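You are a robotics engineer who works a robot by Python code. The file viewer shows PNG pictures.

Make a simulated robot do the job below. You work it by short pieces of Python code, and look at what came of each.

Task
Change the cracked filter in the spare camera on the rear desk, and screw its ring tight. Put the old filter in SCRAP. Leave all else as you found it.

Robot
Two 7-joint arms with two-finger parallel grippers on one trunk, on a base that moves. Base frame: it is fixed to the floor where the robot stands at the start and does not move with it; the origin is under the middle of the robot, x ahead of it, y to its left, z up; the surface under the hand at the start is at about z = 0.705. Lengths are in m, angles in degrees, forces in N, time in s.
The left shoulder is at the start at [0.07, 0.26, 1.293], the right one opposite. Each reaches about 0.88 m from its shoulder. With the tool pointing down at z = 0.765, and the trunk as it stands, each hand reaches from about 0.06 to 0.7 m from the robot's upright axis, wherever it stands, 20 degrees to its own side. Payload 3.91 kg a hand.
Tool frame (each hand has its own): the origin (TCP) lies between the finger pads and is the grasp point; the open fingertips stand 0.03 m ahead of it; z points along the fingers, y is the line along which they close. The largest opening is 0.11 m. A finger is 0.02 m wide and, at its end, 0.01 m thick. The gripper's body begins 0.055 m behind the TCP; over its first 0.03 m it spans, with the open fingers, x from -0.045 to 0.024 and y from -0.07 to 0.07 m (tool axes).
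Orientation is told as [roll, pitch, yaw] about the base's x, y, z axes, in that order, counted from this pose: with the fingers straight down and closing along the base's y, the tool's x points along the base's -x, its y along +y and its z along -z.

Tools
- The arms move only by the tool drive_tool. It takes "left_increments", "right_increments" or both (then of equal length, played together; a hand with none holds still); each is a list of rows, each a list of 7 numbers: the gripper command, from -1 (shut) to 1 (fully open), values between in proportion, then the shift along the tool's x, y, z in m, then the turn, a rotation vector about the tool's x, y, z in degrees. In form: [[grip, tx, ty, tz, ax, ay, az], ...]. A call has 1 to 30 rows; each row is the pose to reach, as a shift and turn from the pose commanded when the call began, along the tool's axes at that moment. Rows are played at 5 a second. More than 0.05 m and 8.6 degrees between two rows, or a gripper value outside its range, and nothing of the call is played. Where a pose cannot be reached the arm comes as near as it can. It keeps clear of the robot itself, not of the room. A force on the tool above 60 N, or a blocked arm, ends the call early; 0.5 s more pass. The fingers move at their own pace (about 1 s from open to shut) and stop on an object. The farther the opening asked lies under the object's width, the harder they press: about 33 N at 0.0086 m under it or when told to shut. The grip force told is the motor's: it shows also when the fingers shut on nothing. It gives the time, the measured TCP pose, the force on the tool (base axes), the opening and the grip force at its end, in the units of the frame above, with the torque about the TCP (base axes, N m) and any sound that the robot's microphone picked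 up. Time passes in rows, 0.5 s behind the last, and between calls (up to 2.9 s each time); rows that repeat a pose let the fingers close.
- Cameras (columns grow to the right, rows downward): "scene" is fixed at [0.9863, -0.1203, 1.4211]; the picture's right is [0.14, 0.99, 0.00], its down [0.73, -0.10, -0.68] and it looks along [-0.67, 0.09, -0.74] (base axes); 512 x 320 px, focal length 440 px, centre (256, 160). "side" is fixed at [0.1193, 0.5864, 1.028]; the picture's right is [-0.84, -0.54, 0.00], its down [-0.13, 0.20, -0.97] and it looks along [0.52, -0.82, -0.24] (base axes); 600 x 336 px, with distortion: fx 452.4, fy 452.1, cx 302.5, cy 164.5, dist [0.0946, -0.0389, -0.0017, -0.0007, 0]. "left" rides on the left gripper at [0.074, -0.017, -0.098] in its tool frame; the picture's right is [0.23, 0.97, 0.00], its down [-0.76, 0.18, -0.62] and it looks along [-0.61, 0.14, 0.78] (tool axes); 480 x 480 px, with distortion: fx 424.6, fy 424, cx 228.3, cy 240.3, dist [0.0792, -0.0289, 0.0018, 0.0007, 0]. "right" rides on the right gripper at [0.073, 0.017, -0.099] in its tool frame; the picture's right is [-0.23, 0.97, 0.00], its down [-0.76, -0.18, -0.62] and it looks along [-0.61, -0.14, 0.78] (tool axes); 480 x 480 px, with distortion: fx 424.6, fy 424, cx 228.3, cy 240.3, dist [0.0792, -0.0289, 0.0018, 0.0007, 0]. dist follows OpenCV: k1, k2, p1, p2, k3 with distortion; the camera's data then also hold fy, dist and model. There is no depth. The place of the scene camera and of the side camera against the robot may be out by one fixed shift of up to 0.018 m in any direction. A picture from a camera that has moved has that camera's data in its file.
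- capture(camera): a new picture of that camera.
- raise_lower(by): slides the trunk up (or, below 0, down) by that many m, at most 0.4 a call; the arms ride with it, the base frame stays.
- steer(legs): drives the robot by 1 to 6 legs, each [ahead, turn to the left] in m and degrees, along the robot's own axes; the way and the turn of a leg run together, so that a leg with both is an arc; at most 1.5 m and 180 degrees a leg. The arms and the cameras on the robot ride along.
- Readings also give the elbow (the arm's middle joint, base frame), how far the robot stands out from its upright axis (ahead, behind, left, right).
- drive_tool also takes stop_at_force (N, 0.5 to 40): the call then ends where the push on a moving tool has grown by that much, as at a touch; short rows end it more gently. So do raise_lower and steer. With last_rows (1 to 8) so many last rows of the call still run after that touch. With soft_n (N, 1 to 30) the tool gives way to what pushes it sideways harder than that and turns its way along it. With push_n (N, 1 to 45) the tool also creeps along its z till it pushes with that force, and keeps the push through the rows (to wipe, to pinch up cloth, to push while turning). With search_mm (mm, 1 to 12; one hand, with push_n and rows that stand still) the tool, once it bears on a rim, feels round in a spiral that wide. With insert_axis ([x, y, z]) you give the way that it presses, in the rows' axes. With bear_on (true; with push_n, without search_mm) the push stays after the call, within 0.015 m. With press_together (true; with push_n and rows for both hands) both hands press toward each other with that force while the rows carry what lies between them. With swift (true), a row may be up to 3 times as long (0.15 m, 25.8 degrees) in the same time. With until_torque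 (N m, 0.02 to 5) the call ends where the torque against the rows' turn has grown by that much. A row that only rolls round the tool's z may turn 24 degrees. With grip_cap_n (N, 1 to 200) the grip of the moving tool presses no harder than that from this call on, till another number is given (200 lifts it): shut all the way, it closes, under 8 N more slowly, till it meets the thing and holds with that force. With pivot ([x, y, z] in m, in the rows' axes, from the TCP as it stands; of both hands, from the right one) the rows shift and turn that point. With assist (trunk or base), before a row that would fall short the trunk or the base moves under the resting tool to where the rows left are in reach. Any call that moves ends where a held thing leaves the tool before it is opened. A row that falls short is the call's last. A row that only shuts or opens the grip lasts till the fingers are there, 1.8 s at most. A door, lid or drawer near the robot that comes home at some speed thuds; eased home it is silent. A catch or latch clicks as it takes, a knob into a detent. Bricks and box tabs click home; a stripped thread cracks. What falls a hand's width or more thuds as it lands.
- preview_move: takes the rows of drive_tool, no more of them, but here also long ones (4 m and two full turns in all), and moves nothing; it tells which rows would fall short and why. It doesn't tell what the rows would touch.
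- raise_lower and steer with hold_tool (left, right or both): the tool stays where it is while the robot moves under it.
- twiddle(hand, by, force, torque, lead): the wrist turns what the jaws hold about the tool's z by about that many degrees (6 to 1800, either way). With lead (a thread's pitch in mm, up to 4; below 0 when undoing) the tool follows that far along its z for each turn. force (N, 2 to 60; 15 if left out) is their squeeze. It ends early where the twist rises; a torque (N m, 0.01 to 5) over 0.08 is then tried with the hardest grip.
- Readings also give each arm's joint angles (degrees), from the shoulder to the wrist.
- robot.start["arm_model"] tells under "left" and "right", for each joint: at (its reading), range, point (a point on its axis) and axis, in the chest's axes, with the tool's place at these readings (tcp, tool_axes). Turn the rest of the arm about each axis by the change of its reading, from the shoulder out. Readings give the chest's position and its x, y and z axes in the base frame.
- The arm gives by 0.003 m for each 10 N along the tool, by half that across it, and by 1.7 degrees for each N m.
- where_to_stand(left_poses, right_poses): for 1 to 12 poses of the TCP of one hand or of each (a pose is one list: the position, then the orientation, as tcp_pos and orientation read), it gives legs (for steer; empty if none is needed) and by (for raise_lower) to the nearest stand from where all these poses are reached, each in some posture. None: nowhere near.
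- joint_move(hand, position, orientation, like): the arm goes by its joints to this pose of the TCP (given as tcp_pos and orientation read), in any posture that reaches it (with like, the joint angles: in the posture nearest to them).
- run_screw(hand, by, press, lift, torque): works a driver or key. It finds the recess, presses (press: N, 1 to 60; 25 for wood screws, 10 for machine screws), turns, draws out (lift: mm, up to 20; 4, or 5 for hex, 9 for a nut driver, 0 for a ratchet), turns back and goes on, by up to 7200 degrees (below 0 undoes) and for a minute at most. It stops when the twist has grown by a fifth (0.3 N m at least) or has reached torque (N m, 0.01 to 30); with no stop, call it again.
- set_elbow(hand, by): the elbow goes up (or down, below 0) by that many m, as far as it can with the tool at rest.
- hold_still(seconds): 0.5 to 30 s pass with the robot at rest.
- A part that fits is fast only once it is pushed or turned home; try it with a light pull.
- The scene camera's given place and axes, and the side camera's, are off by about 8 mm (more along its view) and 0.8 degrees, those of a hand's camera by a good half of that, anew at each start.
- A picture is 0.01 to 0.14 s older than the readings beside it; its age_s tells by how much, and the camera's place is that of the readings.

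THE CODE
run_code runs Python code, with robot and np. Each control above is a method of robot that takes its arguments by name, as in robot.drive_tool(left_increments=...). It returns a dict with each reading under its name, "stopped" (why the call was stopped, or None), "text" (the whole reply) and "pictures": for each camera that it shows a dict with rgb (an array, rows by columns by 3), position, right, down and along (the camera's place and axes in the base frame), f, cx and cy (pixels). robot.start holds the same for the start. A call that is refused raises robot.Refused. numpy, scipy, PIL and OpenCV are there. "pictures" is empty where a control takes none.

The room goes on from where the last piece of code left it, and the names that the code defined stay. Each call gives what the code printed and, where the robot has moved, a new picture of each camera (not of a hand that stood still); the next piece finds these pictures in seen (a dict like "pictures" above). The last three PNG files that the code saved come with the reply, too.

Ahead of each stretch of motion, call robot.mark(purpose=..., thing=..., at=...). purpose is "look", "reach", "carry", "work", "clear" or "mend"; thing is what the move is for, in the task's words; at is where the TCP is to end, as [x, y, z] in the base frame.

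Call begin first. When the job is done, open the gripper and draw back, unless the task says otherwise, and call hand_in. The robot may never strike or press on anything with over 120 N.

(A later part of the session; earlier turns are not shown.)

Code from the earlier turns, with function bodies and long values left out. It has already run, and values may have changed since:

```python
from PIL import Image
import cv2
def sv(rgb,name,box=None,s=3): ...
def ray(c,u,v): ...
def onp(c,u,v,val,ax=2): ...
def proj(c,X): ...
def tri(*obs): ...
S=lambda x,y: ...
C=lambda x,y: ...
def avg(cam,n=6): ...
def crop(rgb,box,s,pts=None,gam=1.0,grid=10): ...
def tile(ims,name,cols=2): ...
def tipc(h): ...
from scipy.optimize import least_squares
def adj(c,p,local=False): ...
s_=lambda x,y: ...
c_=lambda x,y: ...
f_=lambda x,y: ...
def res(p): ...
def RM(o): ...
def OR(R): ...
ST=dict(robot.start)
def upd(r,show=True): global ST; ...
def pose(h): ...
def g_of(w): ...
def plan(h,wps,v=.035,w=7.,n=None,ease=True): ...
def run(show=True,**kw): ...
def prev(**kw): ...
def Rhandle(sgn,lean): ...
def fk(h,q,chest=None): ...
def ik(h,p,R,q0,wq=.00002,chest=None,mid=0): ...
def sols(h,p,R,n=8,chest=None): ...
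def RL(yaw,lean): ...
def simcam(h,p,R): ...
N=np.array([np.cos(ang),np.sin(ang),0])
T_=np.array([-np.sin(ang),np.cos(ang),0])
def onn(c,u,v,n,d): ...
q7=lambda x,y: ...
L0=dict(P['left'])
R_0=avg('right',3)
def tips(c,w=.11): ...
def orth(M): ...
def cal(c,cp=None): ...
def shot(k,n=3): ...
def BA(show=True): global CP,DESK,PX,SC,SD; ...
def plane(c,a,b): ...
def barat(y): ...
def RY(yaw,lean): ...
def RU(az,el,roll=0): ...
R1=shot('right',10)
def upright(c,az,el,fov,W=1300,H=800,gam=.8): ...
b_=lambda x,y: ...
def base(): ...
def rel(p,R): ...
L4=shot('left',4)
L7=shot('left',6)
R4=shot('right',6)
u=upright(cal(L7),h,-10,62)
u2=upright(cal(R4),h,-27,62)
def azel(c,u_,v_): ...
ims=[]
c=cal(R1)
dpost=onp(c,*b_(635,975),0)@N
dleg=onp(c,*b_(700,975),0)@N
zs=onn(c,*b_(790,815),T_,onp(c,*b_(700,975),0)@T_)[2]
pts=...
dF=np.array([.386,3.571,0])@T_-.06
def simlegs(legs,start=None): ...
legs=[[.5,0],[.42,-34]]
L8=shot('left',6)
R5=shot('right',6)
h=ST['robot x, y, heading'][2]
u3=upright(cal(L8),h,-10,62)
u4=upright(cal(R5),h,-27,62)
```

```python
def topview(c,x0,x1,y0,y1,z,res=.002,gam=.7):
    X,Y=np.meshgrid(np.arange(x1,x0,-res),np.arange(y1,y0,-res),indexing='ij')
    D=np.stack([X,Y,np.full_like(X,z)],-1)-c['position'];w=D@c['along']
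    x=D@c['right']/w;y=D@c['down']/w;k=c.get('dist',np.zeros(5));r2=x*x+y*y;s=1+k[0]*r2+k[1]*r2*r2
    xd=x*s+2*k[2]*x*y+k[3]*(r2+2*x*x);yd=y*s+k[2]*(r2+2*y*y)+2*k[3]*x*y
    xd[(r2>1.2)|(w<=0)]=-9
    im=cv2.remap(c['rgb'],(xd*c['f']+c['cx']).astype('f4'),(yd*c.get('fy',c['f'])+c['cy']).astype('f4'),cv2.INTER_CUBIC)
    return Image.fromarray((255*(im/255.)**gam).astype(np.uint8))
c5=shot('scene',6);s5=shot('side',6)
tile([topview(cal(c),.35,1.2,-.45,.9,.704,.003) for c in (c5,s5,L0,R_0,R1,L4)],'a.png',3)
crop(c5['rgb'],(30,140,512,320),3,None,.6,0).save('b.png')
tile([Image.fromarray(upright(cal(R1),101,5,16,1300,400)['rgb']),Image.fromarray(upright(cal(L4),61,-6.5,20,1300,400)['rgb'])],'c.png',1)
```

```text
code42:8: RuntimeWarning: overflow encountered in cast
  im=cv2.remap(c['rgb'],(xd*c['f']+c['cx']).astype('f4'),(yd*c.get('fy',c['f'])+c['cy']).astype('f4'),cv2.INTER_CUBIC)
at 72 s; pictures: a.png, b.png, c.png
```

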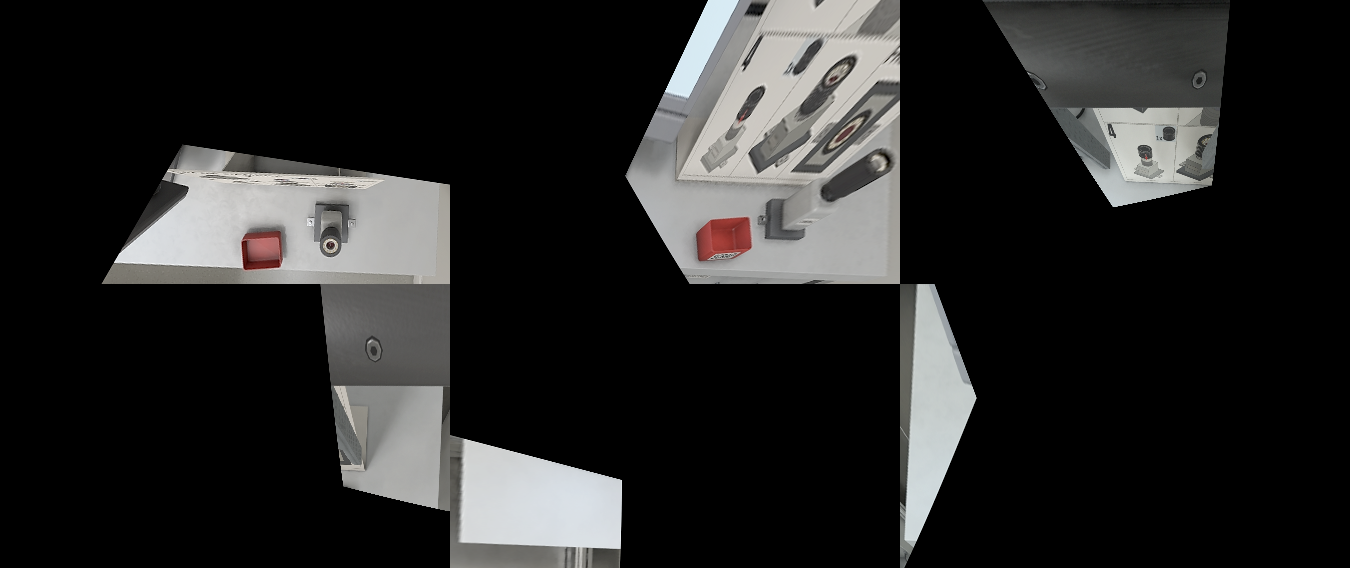

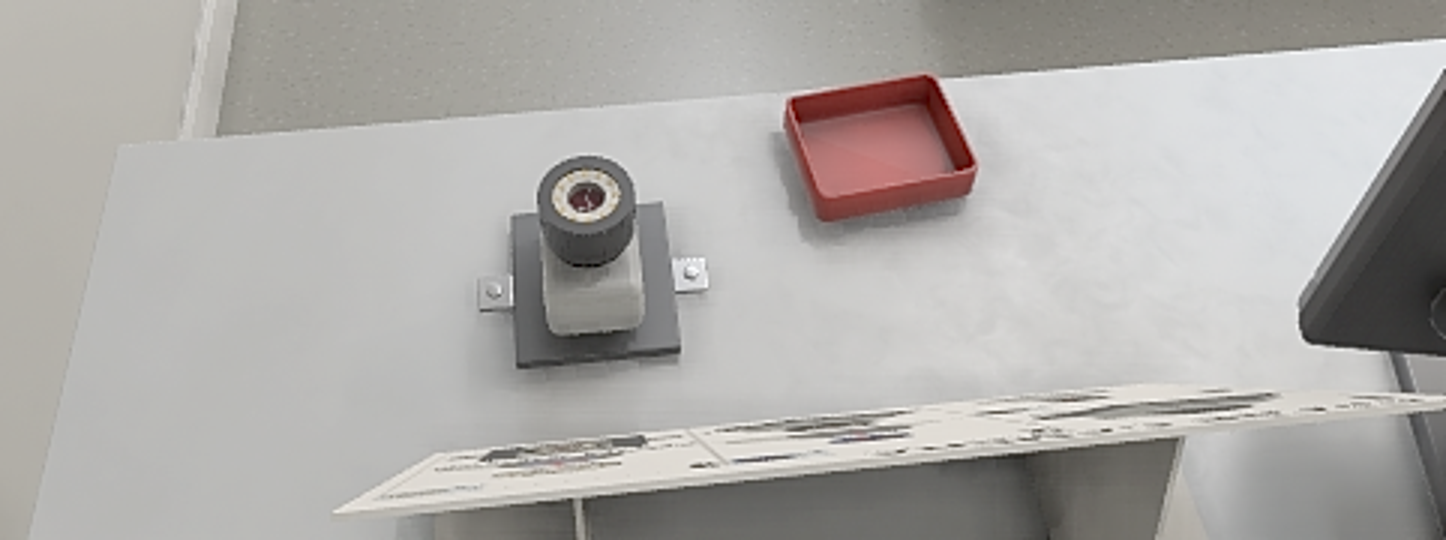

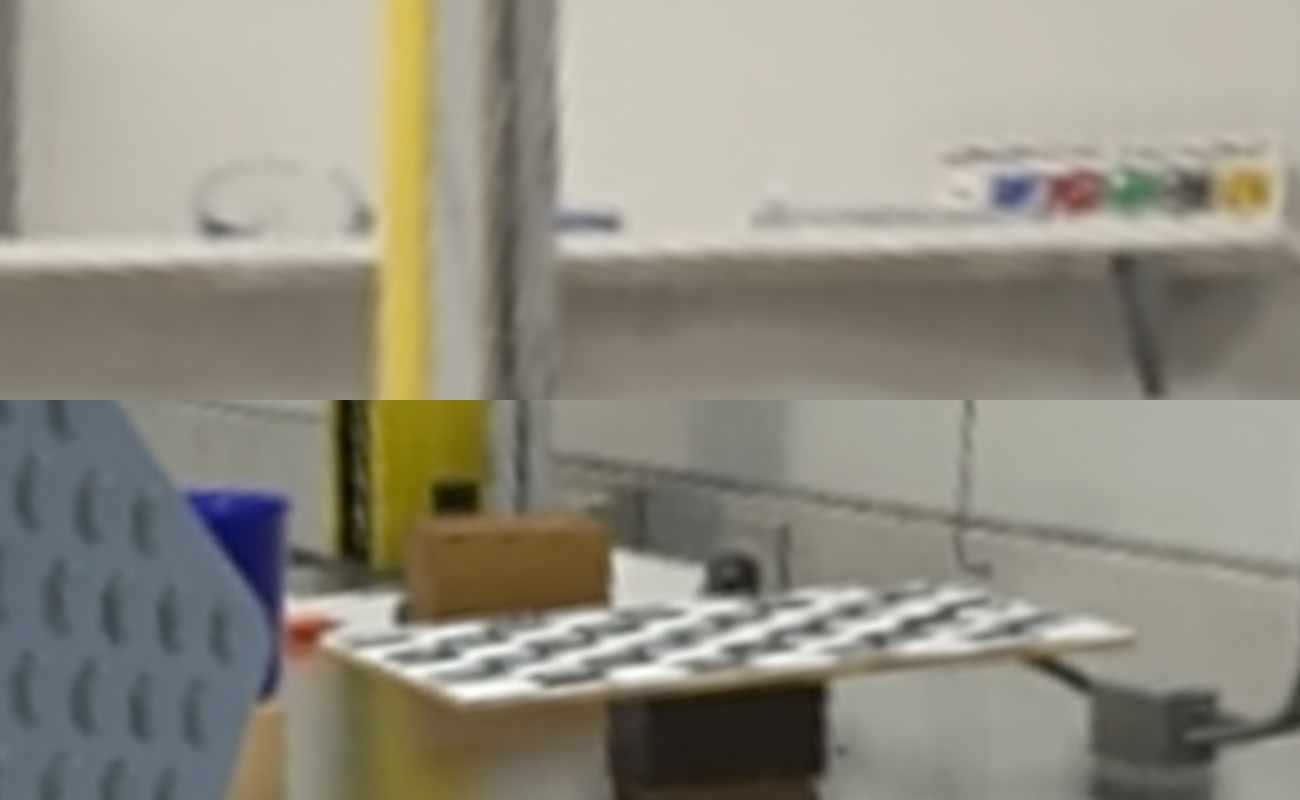

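```python
legs=[[-.65,-60]];print(simlegs(legs)[-1])
robot.mark(purpose='look',thing='new filter (steel bench)',at=[-1.28,2.25,1.04])
r=upd(robot.steer(legs=legs))
L9=shot('left',6);R6=shot('right',6);h=ST['robot x, y, heading'][2]
u5=upright(cal(L9),h,-10,62);Image.fromarray(u5['rgb']).save('a.png')
u6=upright(cal(R6),h,-27,62);Image.fromarray(u6['rgb']).save('b.png')
```

```text
[ -1.6523   2.7079 -28.7   ]
time_s: 76.5
left_tcp_pos: [-1.1138, 2.6668, 1.0275]
left_orientation: [0.0, -51.9, -34.9]
left_force: [0.4, 0.6, 0.1]
left_wrist_torque: [0.02, 0.02, -0.02]
left_width: 0.1099
left_finger_force: 0.1
left_joint angles: [111.3, 22.8, -147.6, 136.4, -34.2, -68.3, 172.7]
left_elbow: [-1.1176, 2.8658, 1.4016]
right_tcp_pos: [-1.2667, 2.2557, 1.0417]
right_orientation: [0.1, -35.2, -19.1]
right_force: [0.0, -0.6, 0.2]
right_wrist_torque: [0.0, 0.01, 0.01]
right_width: 0.1102
right_finger_force: 0.0
right_joint angles: [92.8, 38.5, -99.1, 122.2, -72.6, -36.0, 162.4]
right_elbow: [-1.5295, 2.1024, 1.3018]
trunk travel left (down, up): [-0.803, 0.137]
robot x, y, heading: [-1.6575, 2.6989, -26.5]
stands out: [0.582, 0.284, 0.468, 0.541]
chest position: [-1.6581, 2.7005, 1.2927]
chest axes: [[0.8927, -0.4506, -0.0005], [0.4506, 0.8927, -0.0001], [0.0005, -0.0001, 1.0]]
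cut short: leg 1
at 77 s; pictures: scene, right, left, side, a.png, b.png
```

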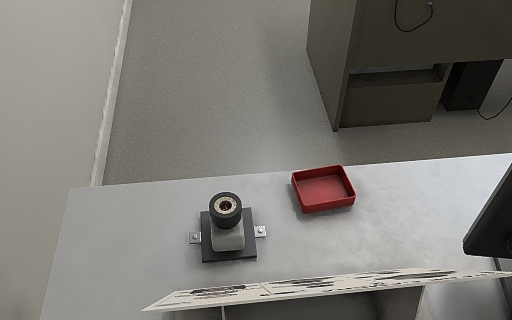

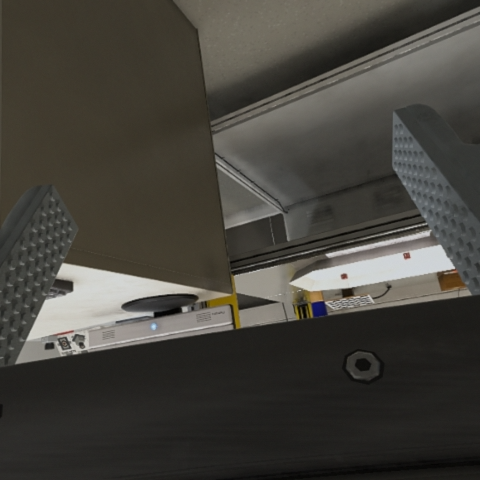

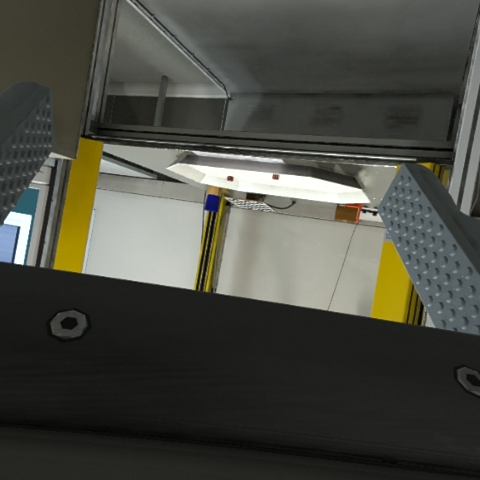

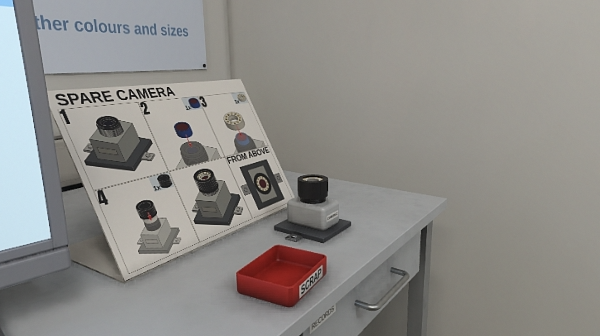

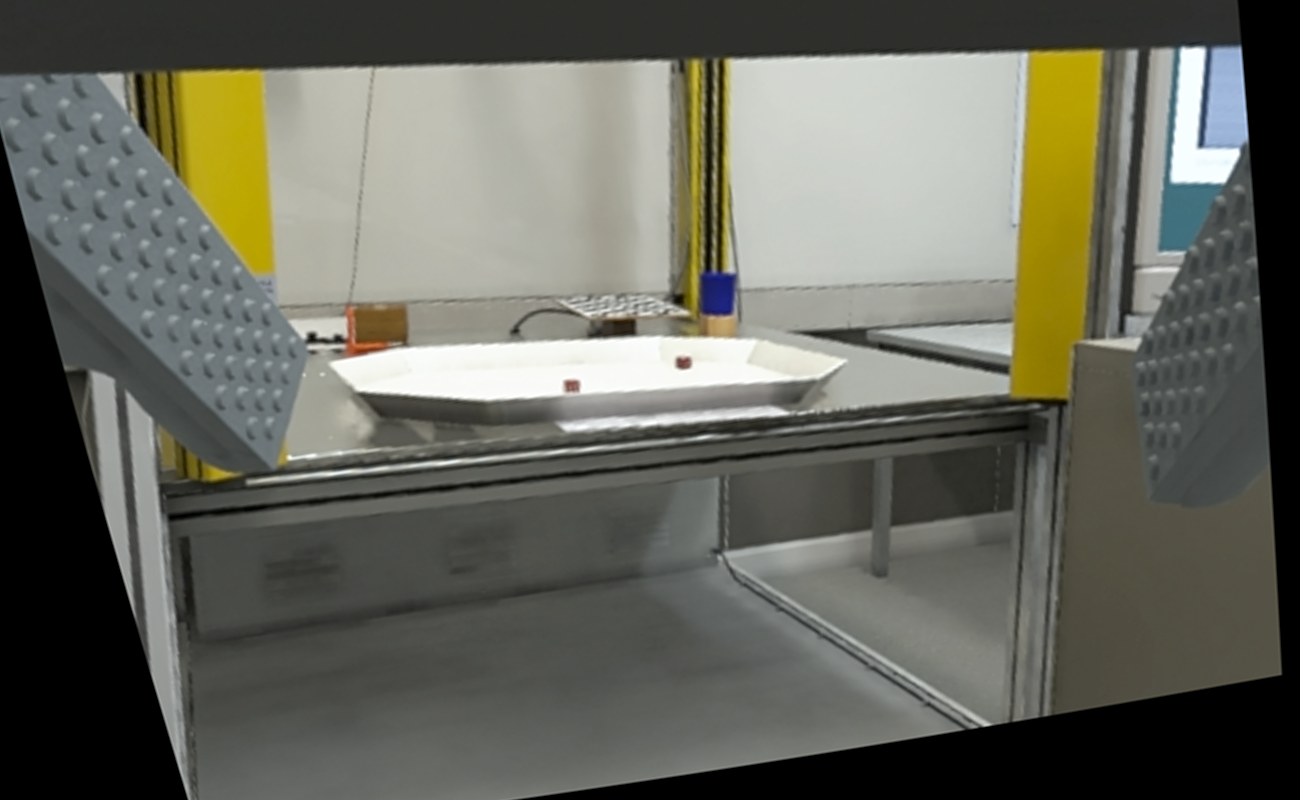

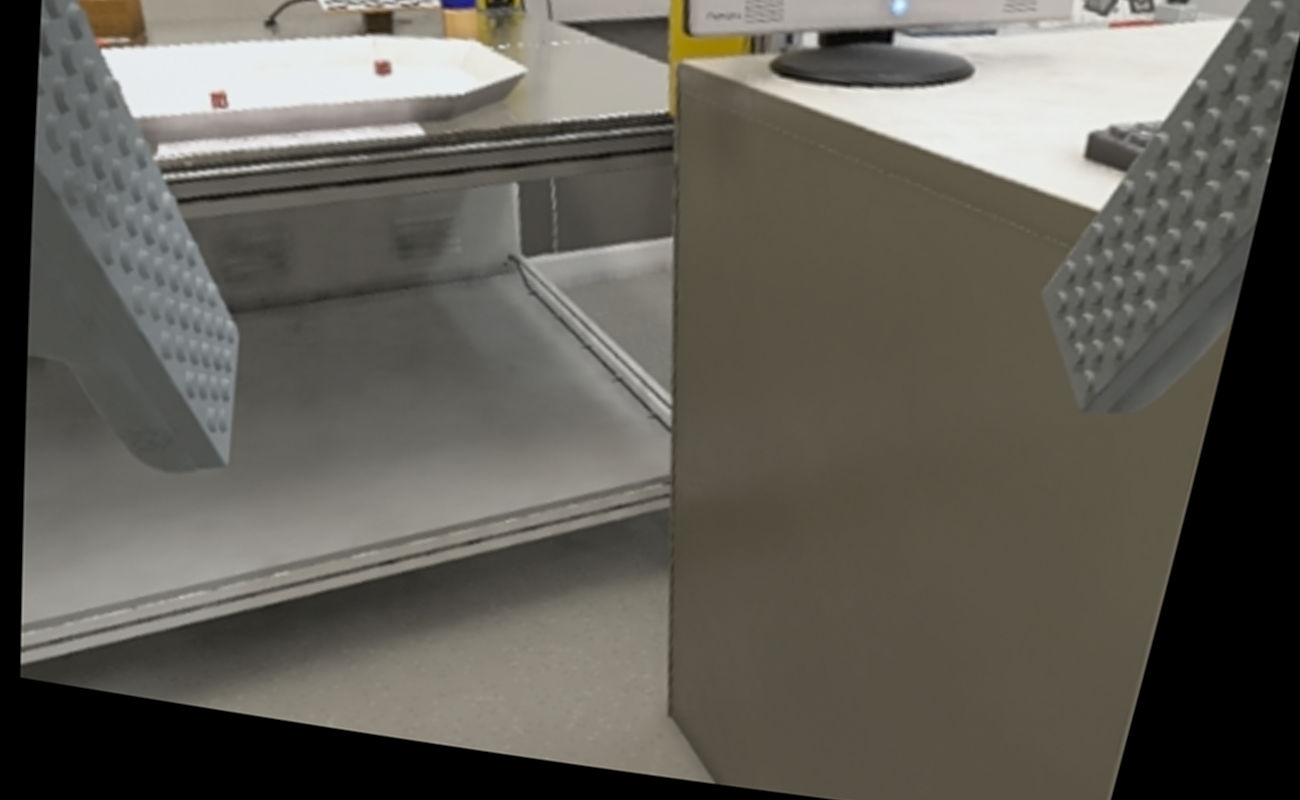

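```python
legs=[[.33,-78],[.28,0],[.3,40]];pth=simlegs(legs);print(pth[4::5])
robot.mark(purpose='look',thing='new filter (other desk, drawer side)',at=[-1.6,1.26,1.04])
r=upd(robot.steer(legs=legs))
L10=shot('left',6);R7=shot('right',6);h=ST['robot x, y, heading'][2]
u7=upright(cal(L10),h,-10,62);Image.fromarray(u7['rgb']).save('a.png')
u8=upright(cal(R7),h,-27,62);Image.fromarray(u8['rgb']).save('b.png')
```

```text
[[  -1.5913    2.6503  -46.    ]
 [  -1.5451    2.5825  -65.5   ]
 [  -1.5242    2.5031  -85.    ]
 [  -1.531     2.4212 -104.5   ]
 [  -1.5485    2.3534 -104.5   ]
 [  -1.566     2.2857 -104.5   ]
 [  -1.5835    2.2179 -104.5   ]
 [  -1.6011    2.1501 -104.5   ]
 [  -1.6134    2.0763  -94.5   ]
 [  -1.6128    2.0013  -84.5   ]
 [  -1.5991    1.9277  -74.5   ]
 [  -1.5729    1.8575  -64.5   ]]
time_s: 84.4
left_tcp_pos: [-1.1766, 1.4959, 1.028]
left_orientation: [0.0, -52.1, -73.4]
left_force: [-0.1, 0.5, -0.5]
left_wrist_torque: [-0.02, 0.02, 0.01]
left_width: 0.1099
left_finger_force: 0.1
left_joint angles: [111.2, 22.9, -147.5, 136.3, -34.1, -68.3, 172.5]
left_elbow: [-1.0553, 1.6533, 1.3979]
right_tcp_pos: [-1.5511, 1.2699, 1.0413]
right_orientation: [0.0, -35.2, -57.6]
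right_force: [-0.4, 0.3, 0.3]
right_wrist_torque: [0.01, 0.0, -0.01]
right_width: 0.1102
right_finger_force: 0.1
right_joint angles: [92.7, 38.5, -98.9, 122.3, -72.8, -36.0, 162.5]
right_elbow: [-1.8482, 1.3114, 1.3042]
trunk travel left (down, up): [-0.803, 0.137]
robot x, y, heading: [-1.5805, 1.8633, -65.1]
stands out: [0.581, 0.284, 0.467, 0.542]
chest position: [-1.5845, 1.8606, 1.2932]
chest axes: [[0.4228, -0.9062, 0.0005], [0.9062, 0.4228, 0.0007], [-0.0009, 0.0001, 1.0]]
cut short: leg 1
at 84 s; pictures: scene, right, left, side, a.png, b.png
```

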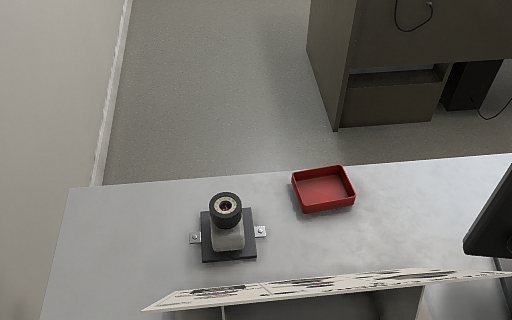

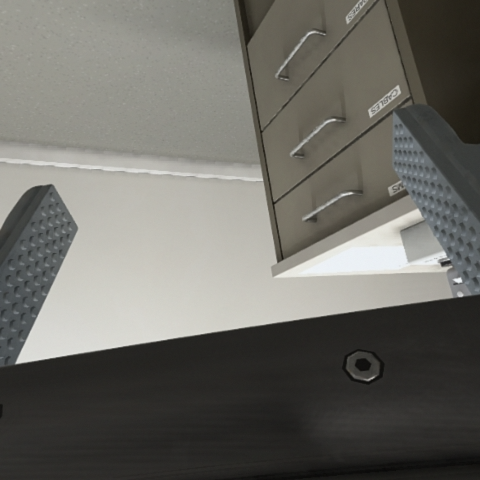

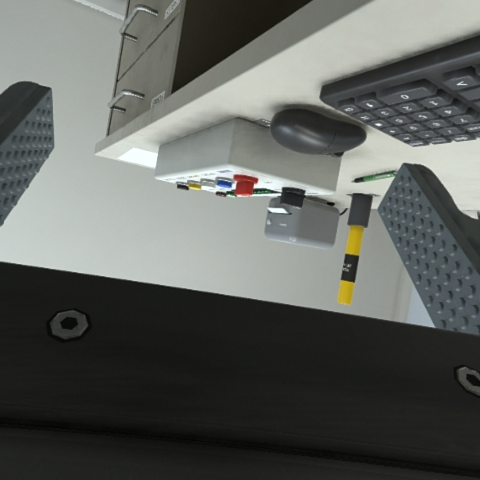

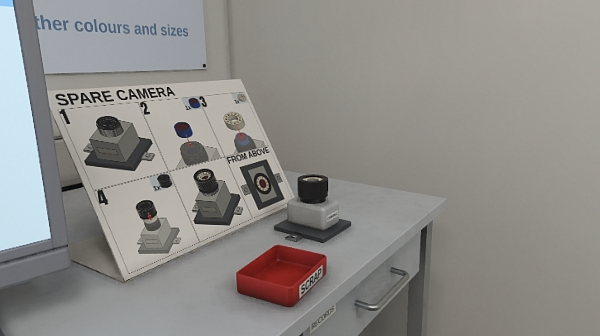

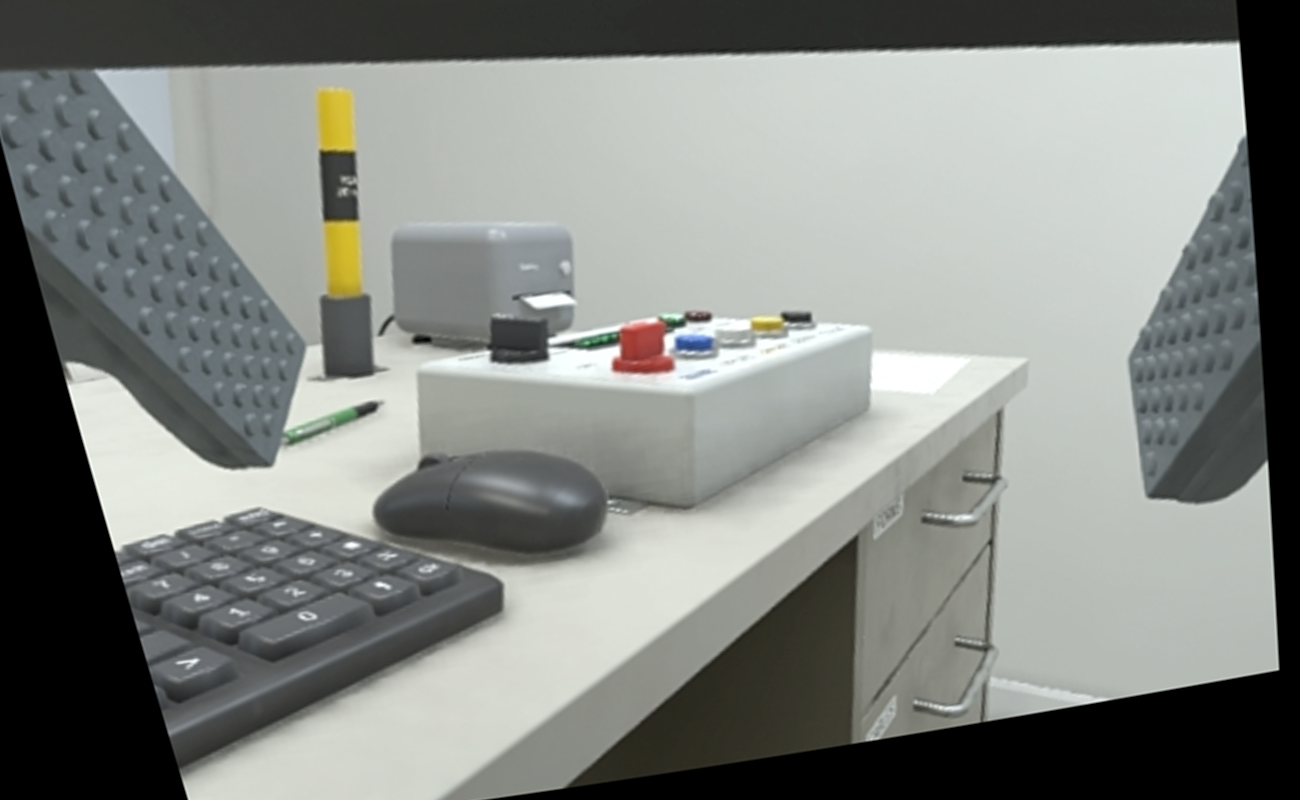

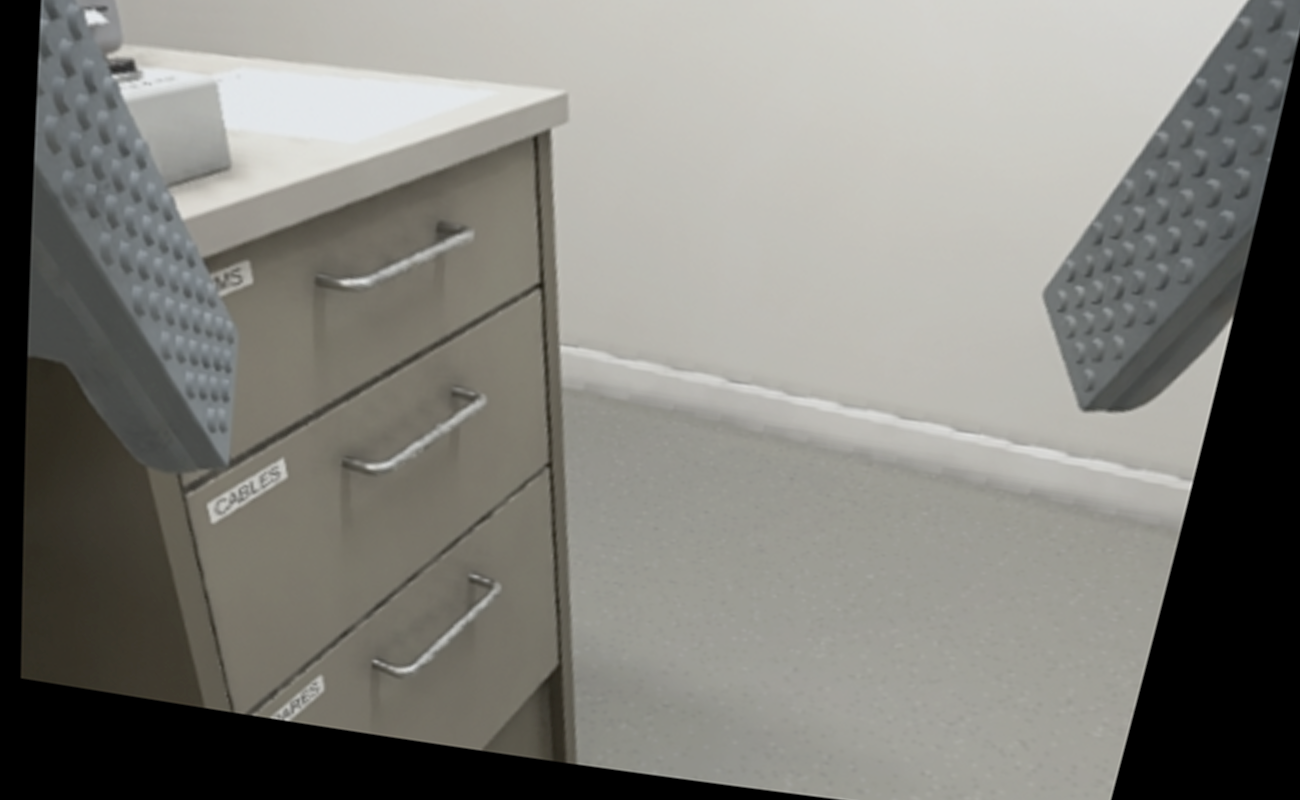

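```python
pts={'h1l':((923,518),(318,279)),'h1r':((964,476),(440,229)),'h2l':((915,705),(346,461)),'h2r':((955,640),(454,392)),'top':((1027,358),(568,92)),'seam':((990,543),(540,286))}
D=[]
for k,(a,b) in pts.items():
    X,e=tri((u7,*a),(u8,*b));print(k,X,e,X@N,X@T_);D.append(X@N)
dS=np.mean(D[:4])
for k,p in dict(h3l=(375,663),h3r=(472,578),tr=(549,466),br=(558,666),h2l=(346,461),tl2=(186,492)).items(): print(k,onn(u8,*p,N,dS))
for legs in ([[.28,-42],[.4,0],[.38,20],[0,82]],[[.25,-45],[.45,0],[.36,30],[.0,75]]):
    pth=simlegs(legs);print(pth[9::10], (pth[:,0]-(-2.235+.041*pth[:,1])).min())
```

```text
h1l [-1.0834  0.8242  0.8122] [0.0017, 0.0017] -1.116273201807395 0.77911843916408
h1r [-1.0917  0.6893  0.8119] [0.0038, 0.0038] -1.1190190752933329 0.643911726352494
h2l [-1.0838  0.8235  0.6653] [0.0021, 0.0021] -1.116668090715293 0.7783323012602887
h2r [-1.0916  0.6903  0.6669] [0.0036, 0.0036] -1.1189481359370284 0.6449463821434628
top [-1.12    0.5235  0.8924] [0.0043, 0.0043] -1.1404853080817283 0.4770931224082643
seam [-1.0991  0.552   0.716 ] [0.0029, 0.0029] -1.1208258551883319 0.5064932288744736
h3l [-1.0848  0.8254  0.4675]
h3r [-1.0905  0.687   0.4646]
tr [-1.0962  0.5464  0.5135]
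br [-1.0962  0.5481  0.2511]
h2l [-1.0848  0.8246  0.6637]
tl2 [-1.0791  0.9649  0.7136]
[[  -1.5459    1.7284  -86.1   ]
 [  -1.5619    1.5901 -107.1   ]
 [  -1.6207    1.399  -107.1   ]
 [  -1.6795    1.2078 -107.1   ]
 [  -1.7193    1.0223  -97.1   ]
 [  -1.7262    0.8326  -87.1   ]
 [  -1.7262    0.8326  -46.1   ]
 [  -1.7262    0.8326   -5.1   ]] 0.47007924619104036
[[  -1.5512    1.7426  -87.6   ]
 [  -1.5703    1.6199 -110.1   ]
 [  -1.6476    1.4086 -110.1   ]
 [  -1.7249    1.1973 -110.1   ]
 [  -1.7641    1.0221  -95.1   ]
 [  -1.7566    0.8428  -80.1   ]
 [  -1.7566    0.8428  -42.6   ]
 [  -1.7566    0.8428   -5.1   ]] 0.42820690010566786
at 84 s; pictures: none, as the robot has not moved
```

```python
def solve_legs(make,x0,goal):
    f=lambda x:np.r_[(simlegs(make(x))[-1]-goal)*[1,1,.01],.002*(x-x0)/np.maximum(np.abs(x0),.1)]
    return [[round(float(a),3),round(float(b),1)] for a,b in make(least_squares(f,np.array(x0,float)).x)]
legs=solve_legs(lambda x:[[.25,x[0]],[x[1],0],[.3,35],[.05,x[2]]],np.array([-48,.55,76]),np.array([-1.78,.81,-1.]))
pth=simlegs(legs);print(legs,pth[-1],(pth[:,0]-(-2.235+.041*pth[:,1])).min())
robot.mark(purpose='reach',thing='SPARES drawer',at=[-1.27,1.01,1.03])
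r=upd(robot.steer(legs=legs))
L11=shot('left',3);R8=shot('right',3);h=ST['robot x, y, heading'][2]
```

```text
[[0.25, -48.1], [0.53, 0.0], [0.3, 35.0], [0.05, 77.2]] [-1.7793  0.81   -1.    ] 0.37064735777274715
time_s: 94.7
left_tcp_pos: [-1.2739, 1.0083, 1.0278]
left_orientation: [0.0, -52.0, -11.5]
left_force: [0.8, 0.6, -0.1]
left_wrist_torque: [0.01, -0.03, 0.02]
left_width: 0.1099
left_finger_force: 0.1
left_joint angles: [111.3, 22.6, -147.6, 136.3, -34.2, -68.3, 172.9]
left_elbow: [-1.3553, 1.1907, 1.3987]
right_tcp_pos: [-1.2516, 0.5721, 1.0407]
right_orientation: [0.1, -35.2, 4.3]
right_force: [0.4, -0.3, 0.2]
right_wrist_torque: [0.0, 0.0, 0.0]
right_width: 0.1102
right_finger_force: 0.1
right_joint angles: [92.6, 38.5, -98.8, 122.3, -73.0, -36.1, 162.6]
right_elbow: [-1.4261, 0.3272, 1.3033]
trunk travel left (down, up): [-0.803, 0.137]
robot x, y, heading: [-1.7852, 0.8212, -3.1]
stands out: [0.581, 0.284, 0.466, 0.542]
chest position: [-1.7869, 0.8204, 1.2929]
chest axes: [[0.9985, -0.0553, -0.0001], [0.0553, 0.9985, 0.001], [0.0, -0.001, 1.0]]
at 95 s; pictures: scene, right, left, side
```

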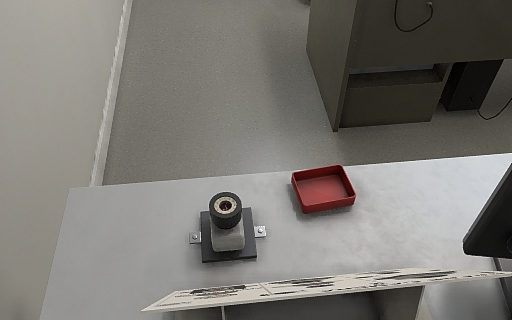

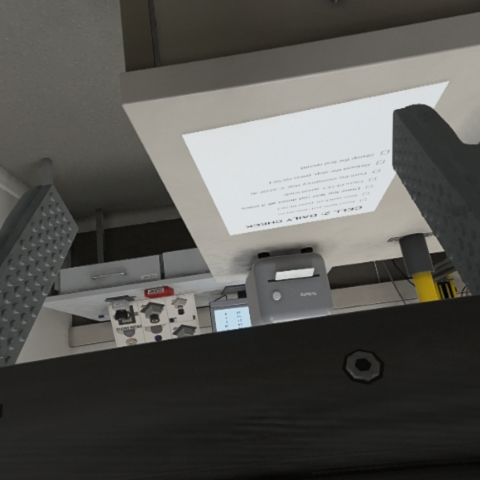

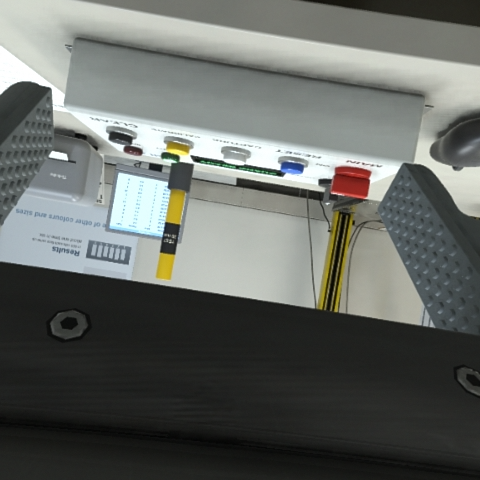

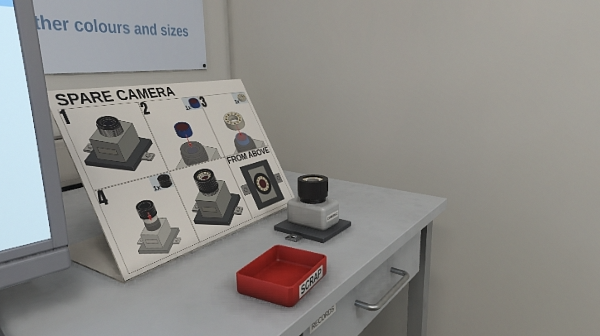

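```python
robot.mark(purpose='reach',thing='SPARES drawer',at=[-1.274,1.008,.628])
r=upd(robot.raise_lower(by=-.4))
R9=shot('right',3);L12=shot('left',3)
bar=np.array([-1.123,.758,.466])
for lean in (30,40,50):
    Rh=Rhandle(-1,lean);G=bar-.016*Rh[:,2];pre=G-.06*Rh[:,2]
    print(lean);prev(left=plan('left',[(pre,Rh,g_of(.034))]))
    prev(left=plan('left',[(pre,Rh,g_of(.034)),(G,None,None),(G-.33*N,None,None)]))
```

```text
time_s: 100.7
left_tcp_pos: [-1.2742, 1.01, 0.6278]
left_orientation: [-0.1, -52.0, -11.4]
left_force: [0.2, 0.1, -0.4]
left_wrist_torque: [-0.03, 0.02, -0.01]
left_width: 0.1099
left_finger_force: 0.1
left_joint angles: [111.4, 22.6, -147.6, 136.3, -34.1, -68.2, 172.8]
left_elbow: [-1.3543, 1.188, 1.0011]
right_tcp_pos: [-1.2522, 0.5723, 0.6402]
right_orientation: [-0.1, -35.2, 4.4]
right_force: [-1.1, -0.6, -0.2]
right_wrist_torque: [-0.04, 0.02, 0.0]
right_width: 0.1102
right_finger_force: 0.1
right_joint angles: [92.6, 38.5, -98.8, 122.4, -73.0, -36.1, 162.7]
right_elbow: [-1.4264, 0.3269, 0.9012]
trunk travel left (down, up): [-0.403, 0.537]
robot x, y, heading: [-1.7852, 0.8212, -3.1]
stands out: [0.581, 0.284, 0.466, 0.541]
chest position: [-1.7876, 0.8212, 0.8922]
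chest axes: [[0.9985, -0.0552, -0.0001], [0.0552, 0.9985, 0.0001], [0.0001, -0.0001, 1.0]]
30
every row is in reach
left hand would fall short: row 29, 30 (row 29: joint 2, 5 at its end (1 is at the shoulder); short by 0.009 m and 0.0 degrees; the last pose is in reach with the trunk moved by 0.1 m; with assist the robot looks for a place from which the rows are in reach)
40
every row is in reach
left hand would fall short: row 1, 2, 3, 4, 5, 29, 30 (row 1: joint 3, 7 at its end (1 is at the shoulder); short by 0.009 m and 3.0 degrees; the last pose is in reach with the trunk moved by 0.05 m; with assist the robot looks for a place from which the rows are in reach)
50
left hand would fall short: row 3 (row 3: joint 3, 7 at its end (1 is at the shoulder); short by 0.009 m and 2.0 degrees; another posture of the arm reaches the last pose; with assist the robot looks for a place from which the rows are in reach)
left hand would fall short: row 1, 2, 3, 4, 5, 6, 7, 8, 9, 30 (row 1: joint 3, 7 at its end (1 is at the shoulder); short by 0.01 m and 3.0 degrees; the last pose is in reach with the trunk moved by 0.05 m; with assist the robot looks for a place from which the rows are in reach)
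at 101 s; pictures: scene, right, left, side
```

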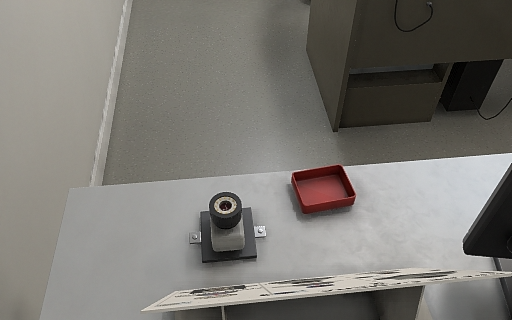

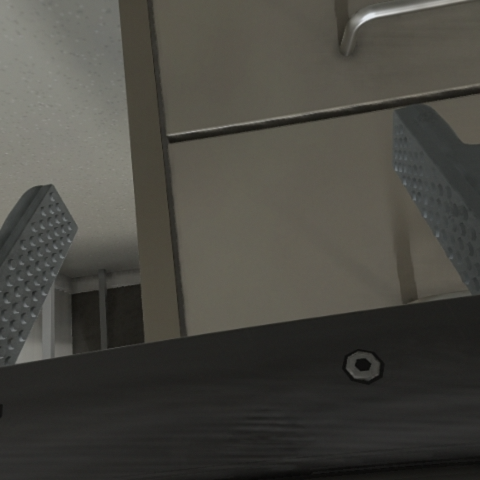

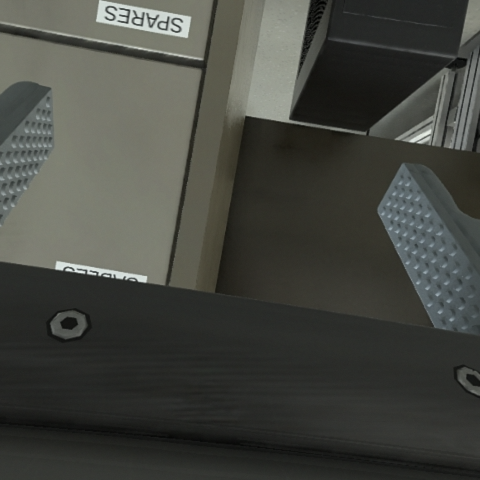

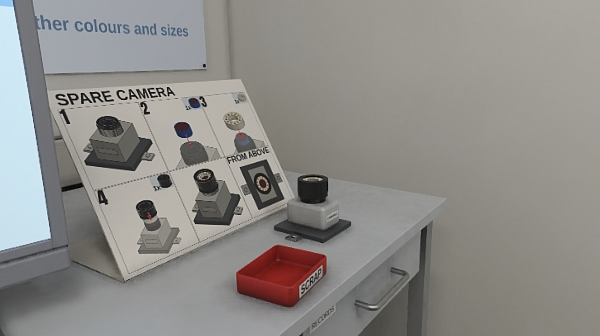

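```python
print('post r',tri((cal(R9),346,49),(u8,472,578)),'corner',tri((cal(R9),168,136),(u8,549,467)))
bar=np.array([-1.1225,.772,.466])
Rh=Rhandle(-1,38);G=bar-.016*Rh[:,2];pre=G-.06*Rh[:,2]
rows=plan('left',[(pre,Rh,g_of(.034))]);prev(left=rows)
robot.mark(purpose='reach',thing='SPARES drawer handle',at=G.tolist())
r=run(left=rows)
L13=shot('left')
pts=[bar,bar-.05*T_,[-1.0905,.688,.466]]
crop(L13['rgb'],(0,0,480,360),2.5,proj(cal(L13),pts),.7,20).save('a.png')
```

```text
post r (array([-1.0787,  0.672 ,  0.4527]), [0.0016, 0.0016]) corner (array([-1.0849,  0.5287,  0.5025]), [0.0022, 0.0022])
every row is in reach
time_s: 104.6
left_tcp_pos: [-1.1698, 0.7738, 0.5268]
left_orientation: [37.8, -0.1, -92.5]
left_force: [-0.1, 0.2, -0.4]
left_wrist_torque: [0.02, 0.03, 0.04]
left_width: 0.0344
left_finger_force: 0.1
left_joint angles: [89.7, -8.3, -123.5, 77.3, -55.9, -31.1, 88.1]
left_elbow: [-1.3365, 0.9795, 0.8728]
right_tcp_pos: [-1.2519, 0.572, 0.6401]
right_orientation: [-0.1, -35.2, 4.4]
right_force: [0.5, -0.2, -0.1]
right_wrist_torque: [-0.02, -0.03, -0.04]
right_width: 0.1102
right_finger_force: 0.1
right_joint angles: [92.5, 38.5, -98.8, 122.3, -72.8, -36.2, 162.5]
right_elbow: [-1.4264, 0.3269, 0.9012]
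left joints allow a turn about the tool's z of: [270.0, -270.0]
trunk travel left (down, up): [-0.403, 0.537]
robot x, y, heading: [-1.7852, 0.8212, -3.1]
stands out: [0.66, 0.284, 0.324, 0.541]
chest position: [-1.7867, 0.8209, 0.893]
chest axes: [[0.9985, -0.0552, -0.0002], [0.0552, 0.9985, 0.0002], [0.0002, -0.0002, 1.0]]
at 105 s; pictures: scene, left, side, a.png
```

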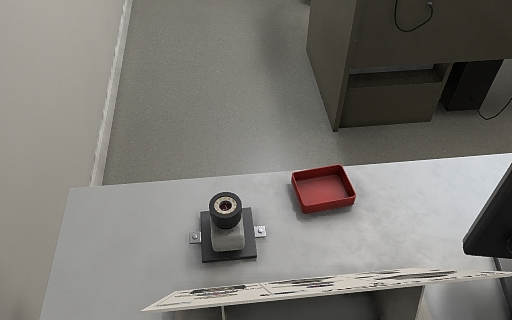

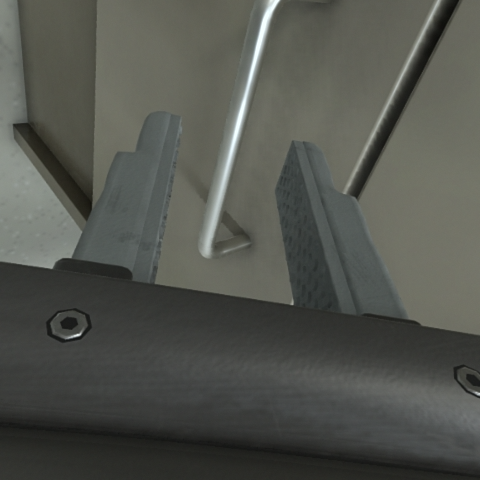

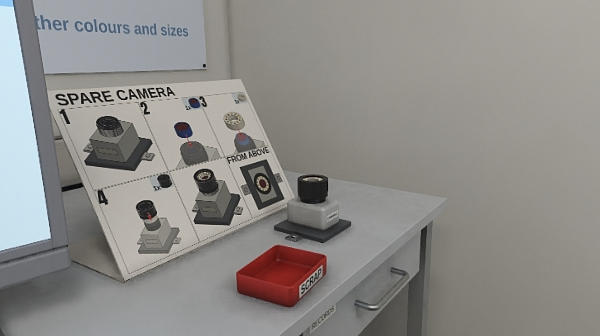

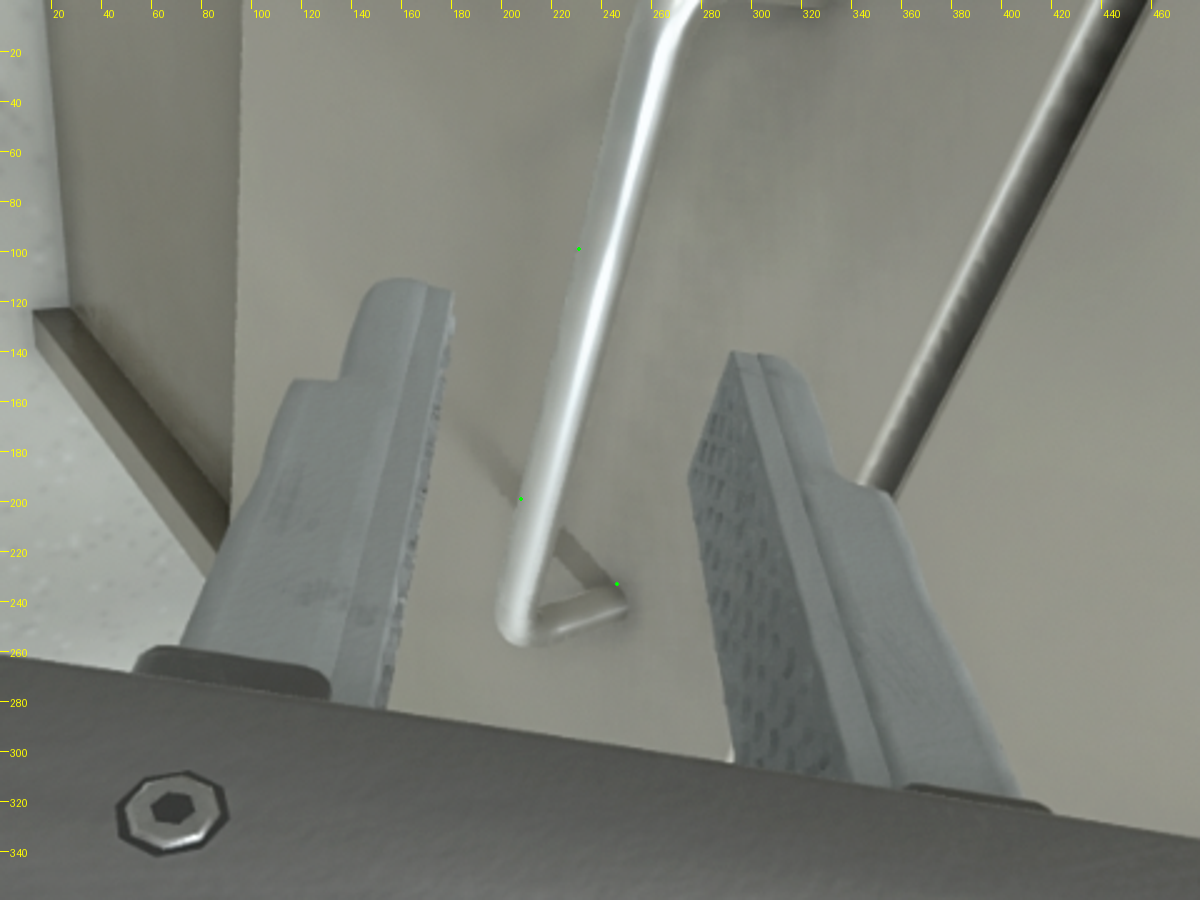

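```python
c=cal(L13)
B,e=tri((cal(R9),346,49),(c,246,239),(u8,472,578));print(B,e,tri((cal(R9),346,49),(c,246,239)))
n1,d1=plane(c,(240,100),(216,199))
bar=np.linalg.solve(np.array([n1,[0,0,1],[0,1,0]]),[d1,B[2],.765]);print(bar,(B-bar)@N)
G=bar-.016*Rh[:,2]
if max(e)<.004 and .028<(B-bar)@N<.04:
    robot.mark(purpose='reach',thing='SPARES drawer handle',at=G.tolist())
    r=run(left=plan('left',[(G-.025*Rh[:,2],Rh,g_of(.03)),(G,Rh,None)],v=.014),stop_at_force=8,show=False);print(r['stopped'],r['left_tcp_pos'],r['left_force'])
    if not r['stopped']:
        r=run(left=[[-1,0,0,0,0,0,0]])
        p0,Ra=pose('left');prev(left=[[-1,*((-k*.02*N)@Ra),0,0,0] for k in range(1,20)])
```

```text
[-1.0789  0.6718  0.4543] [0.0006, 0.0023, 0.0029] (array([-1.0787,  0.6711,  0.4558]), [0.0009, 0.0009])
[-1.1064  0.765   0.4543] 0.03126826861768296
None [-1.1165, 0.7678, 0.4635] [-0.1, 0.8, -0.2]
time_s: 109.1
left_tcp_pos: [-1.1156, 0.7663, 0.4667]
left_orientation: [38.3, -0.1, -92.3]
left_force: [3.6, -1.2, 0.9]
left_mean force: [1.65, -0.49, 0.73]
left_wrist_torque: [-0.06, -0.01, -0.03]
left_width: 0.0097
left_finger_force: 32.9
left_joint angles: [78.2, -10.6, -121.8, 53.1, -45.1, -28.4, 67.2]
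left_elbow: [-1.3514, 0.9627, 0.8032]
right_tcp_pos: [-1.2519, 0.5719, 0.6401]
right_orientation: [-0.1, -35.2, 4.4]
right_force: [0.1, 0.0, 0.2]
right_mean force: [0.16, 0.15, 0.17]
right_wrist_torque: [0.0, 0.01, 0.0]
right_width: 0.1102
right_finger_force: 0.0
right_joint angles: [92.3, 38.5, -98.9, 122.2, -72.7, -36.4, 162.3]
right_elbow: [-1.4264, 0.3269, 0.9012]
left joints allow a turn about the tool's z of: [260.0, -240.0]
trunk travel left (down, up): [-0.403, 0.537]
robot x, y, heading: [-1.7852, 0.8212, -3.1]
stands out: [0.705, 0.284, 0.326, 0.541]
chest position: [-1.7881, 0.8212, 0.896]
chest axes: [[0.9985, -0.0553, -0.0002], [0.0553, 0.9985, 0.0002], [0.0002, -0.0002, 1.0]]
left hand would fall short: row 15, 16, 17, 18, 19 (row 15: the arm would meet the robot's body; short by 0.01 m and 0.0 degrees; the last pose is in reach with the trunk moved by 0.05 m; with assist the robot looks for a place from which the rows are in reach)
at 109 s; pictures: scene, left, side
```

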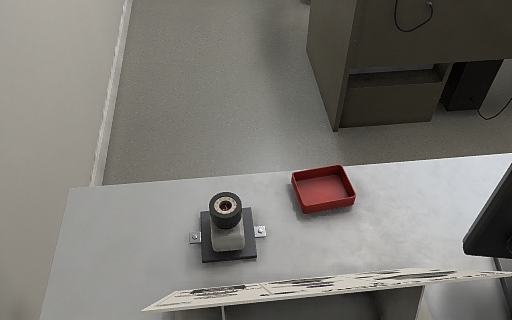

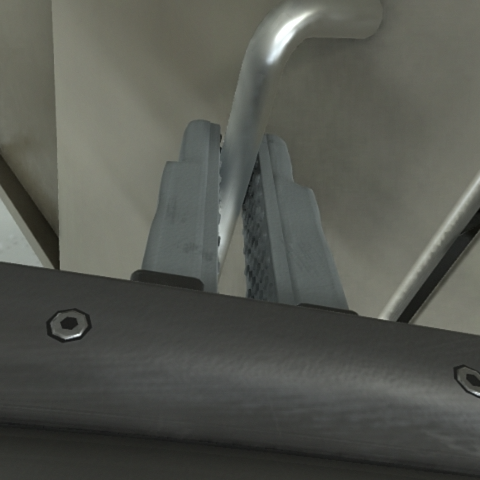

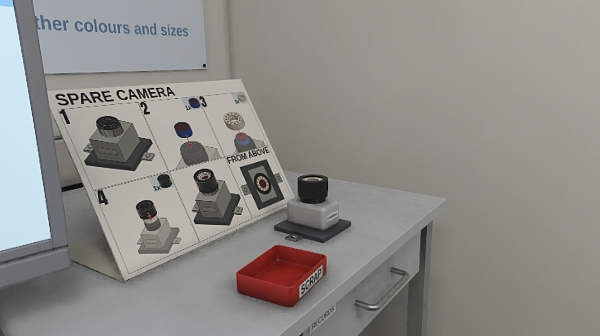

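```python
Gc2,Rg2=pose('left')
robot.mark(purpose='work',thing='SPARES drawer',at=(Gc2-.275*N).tolist())
r=run(left=plan('left',[(Gc2-.02*N,None,None)],n=4,ease=False),stop_at_force=25,show=False);print(r['stopped'],r['left_tcp_pos'],r['left_force'])
if not r['stopped']:
    rows=plan('left',[(pose('left')[0]-.255*N,None,None)],n=18);prev(left=rows)
    r=run(left=rows,soft_n=8)
R10=shot('right',5);Image.fromarray(upright(cal(R10),-5,-28,70,1300,900,.6)['rgb']).save('a.png')
```

```text
stopped in row 4 (left hand): the force on the tool changed by as much as was asked; the commanded pose now lies on the row's line, as far along as the tool got [-1.1158, 0.7664, 0.4667] [6.0, -2.6, -2.6]
at 110 s; pictures: scene, side, a.png
```

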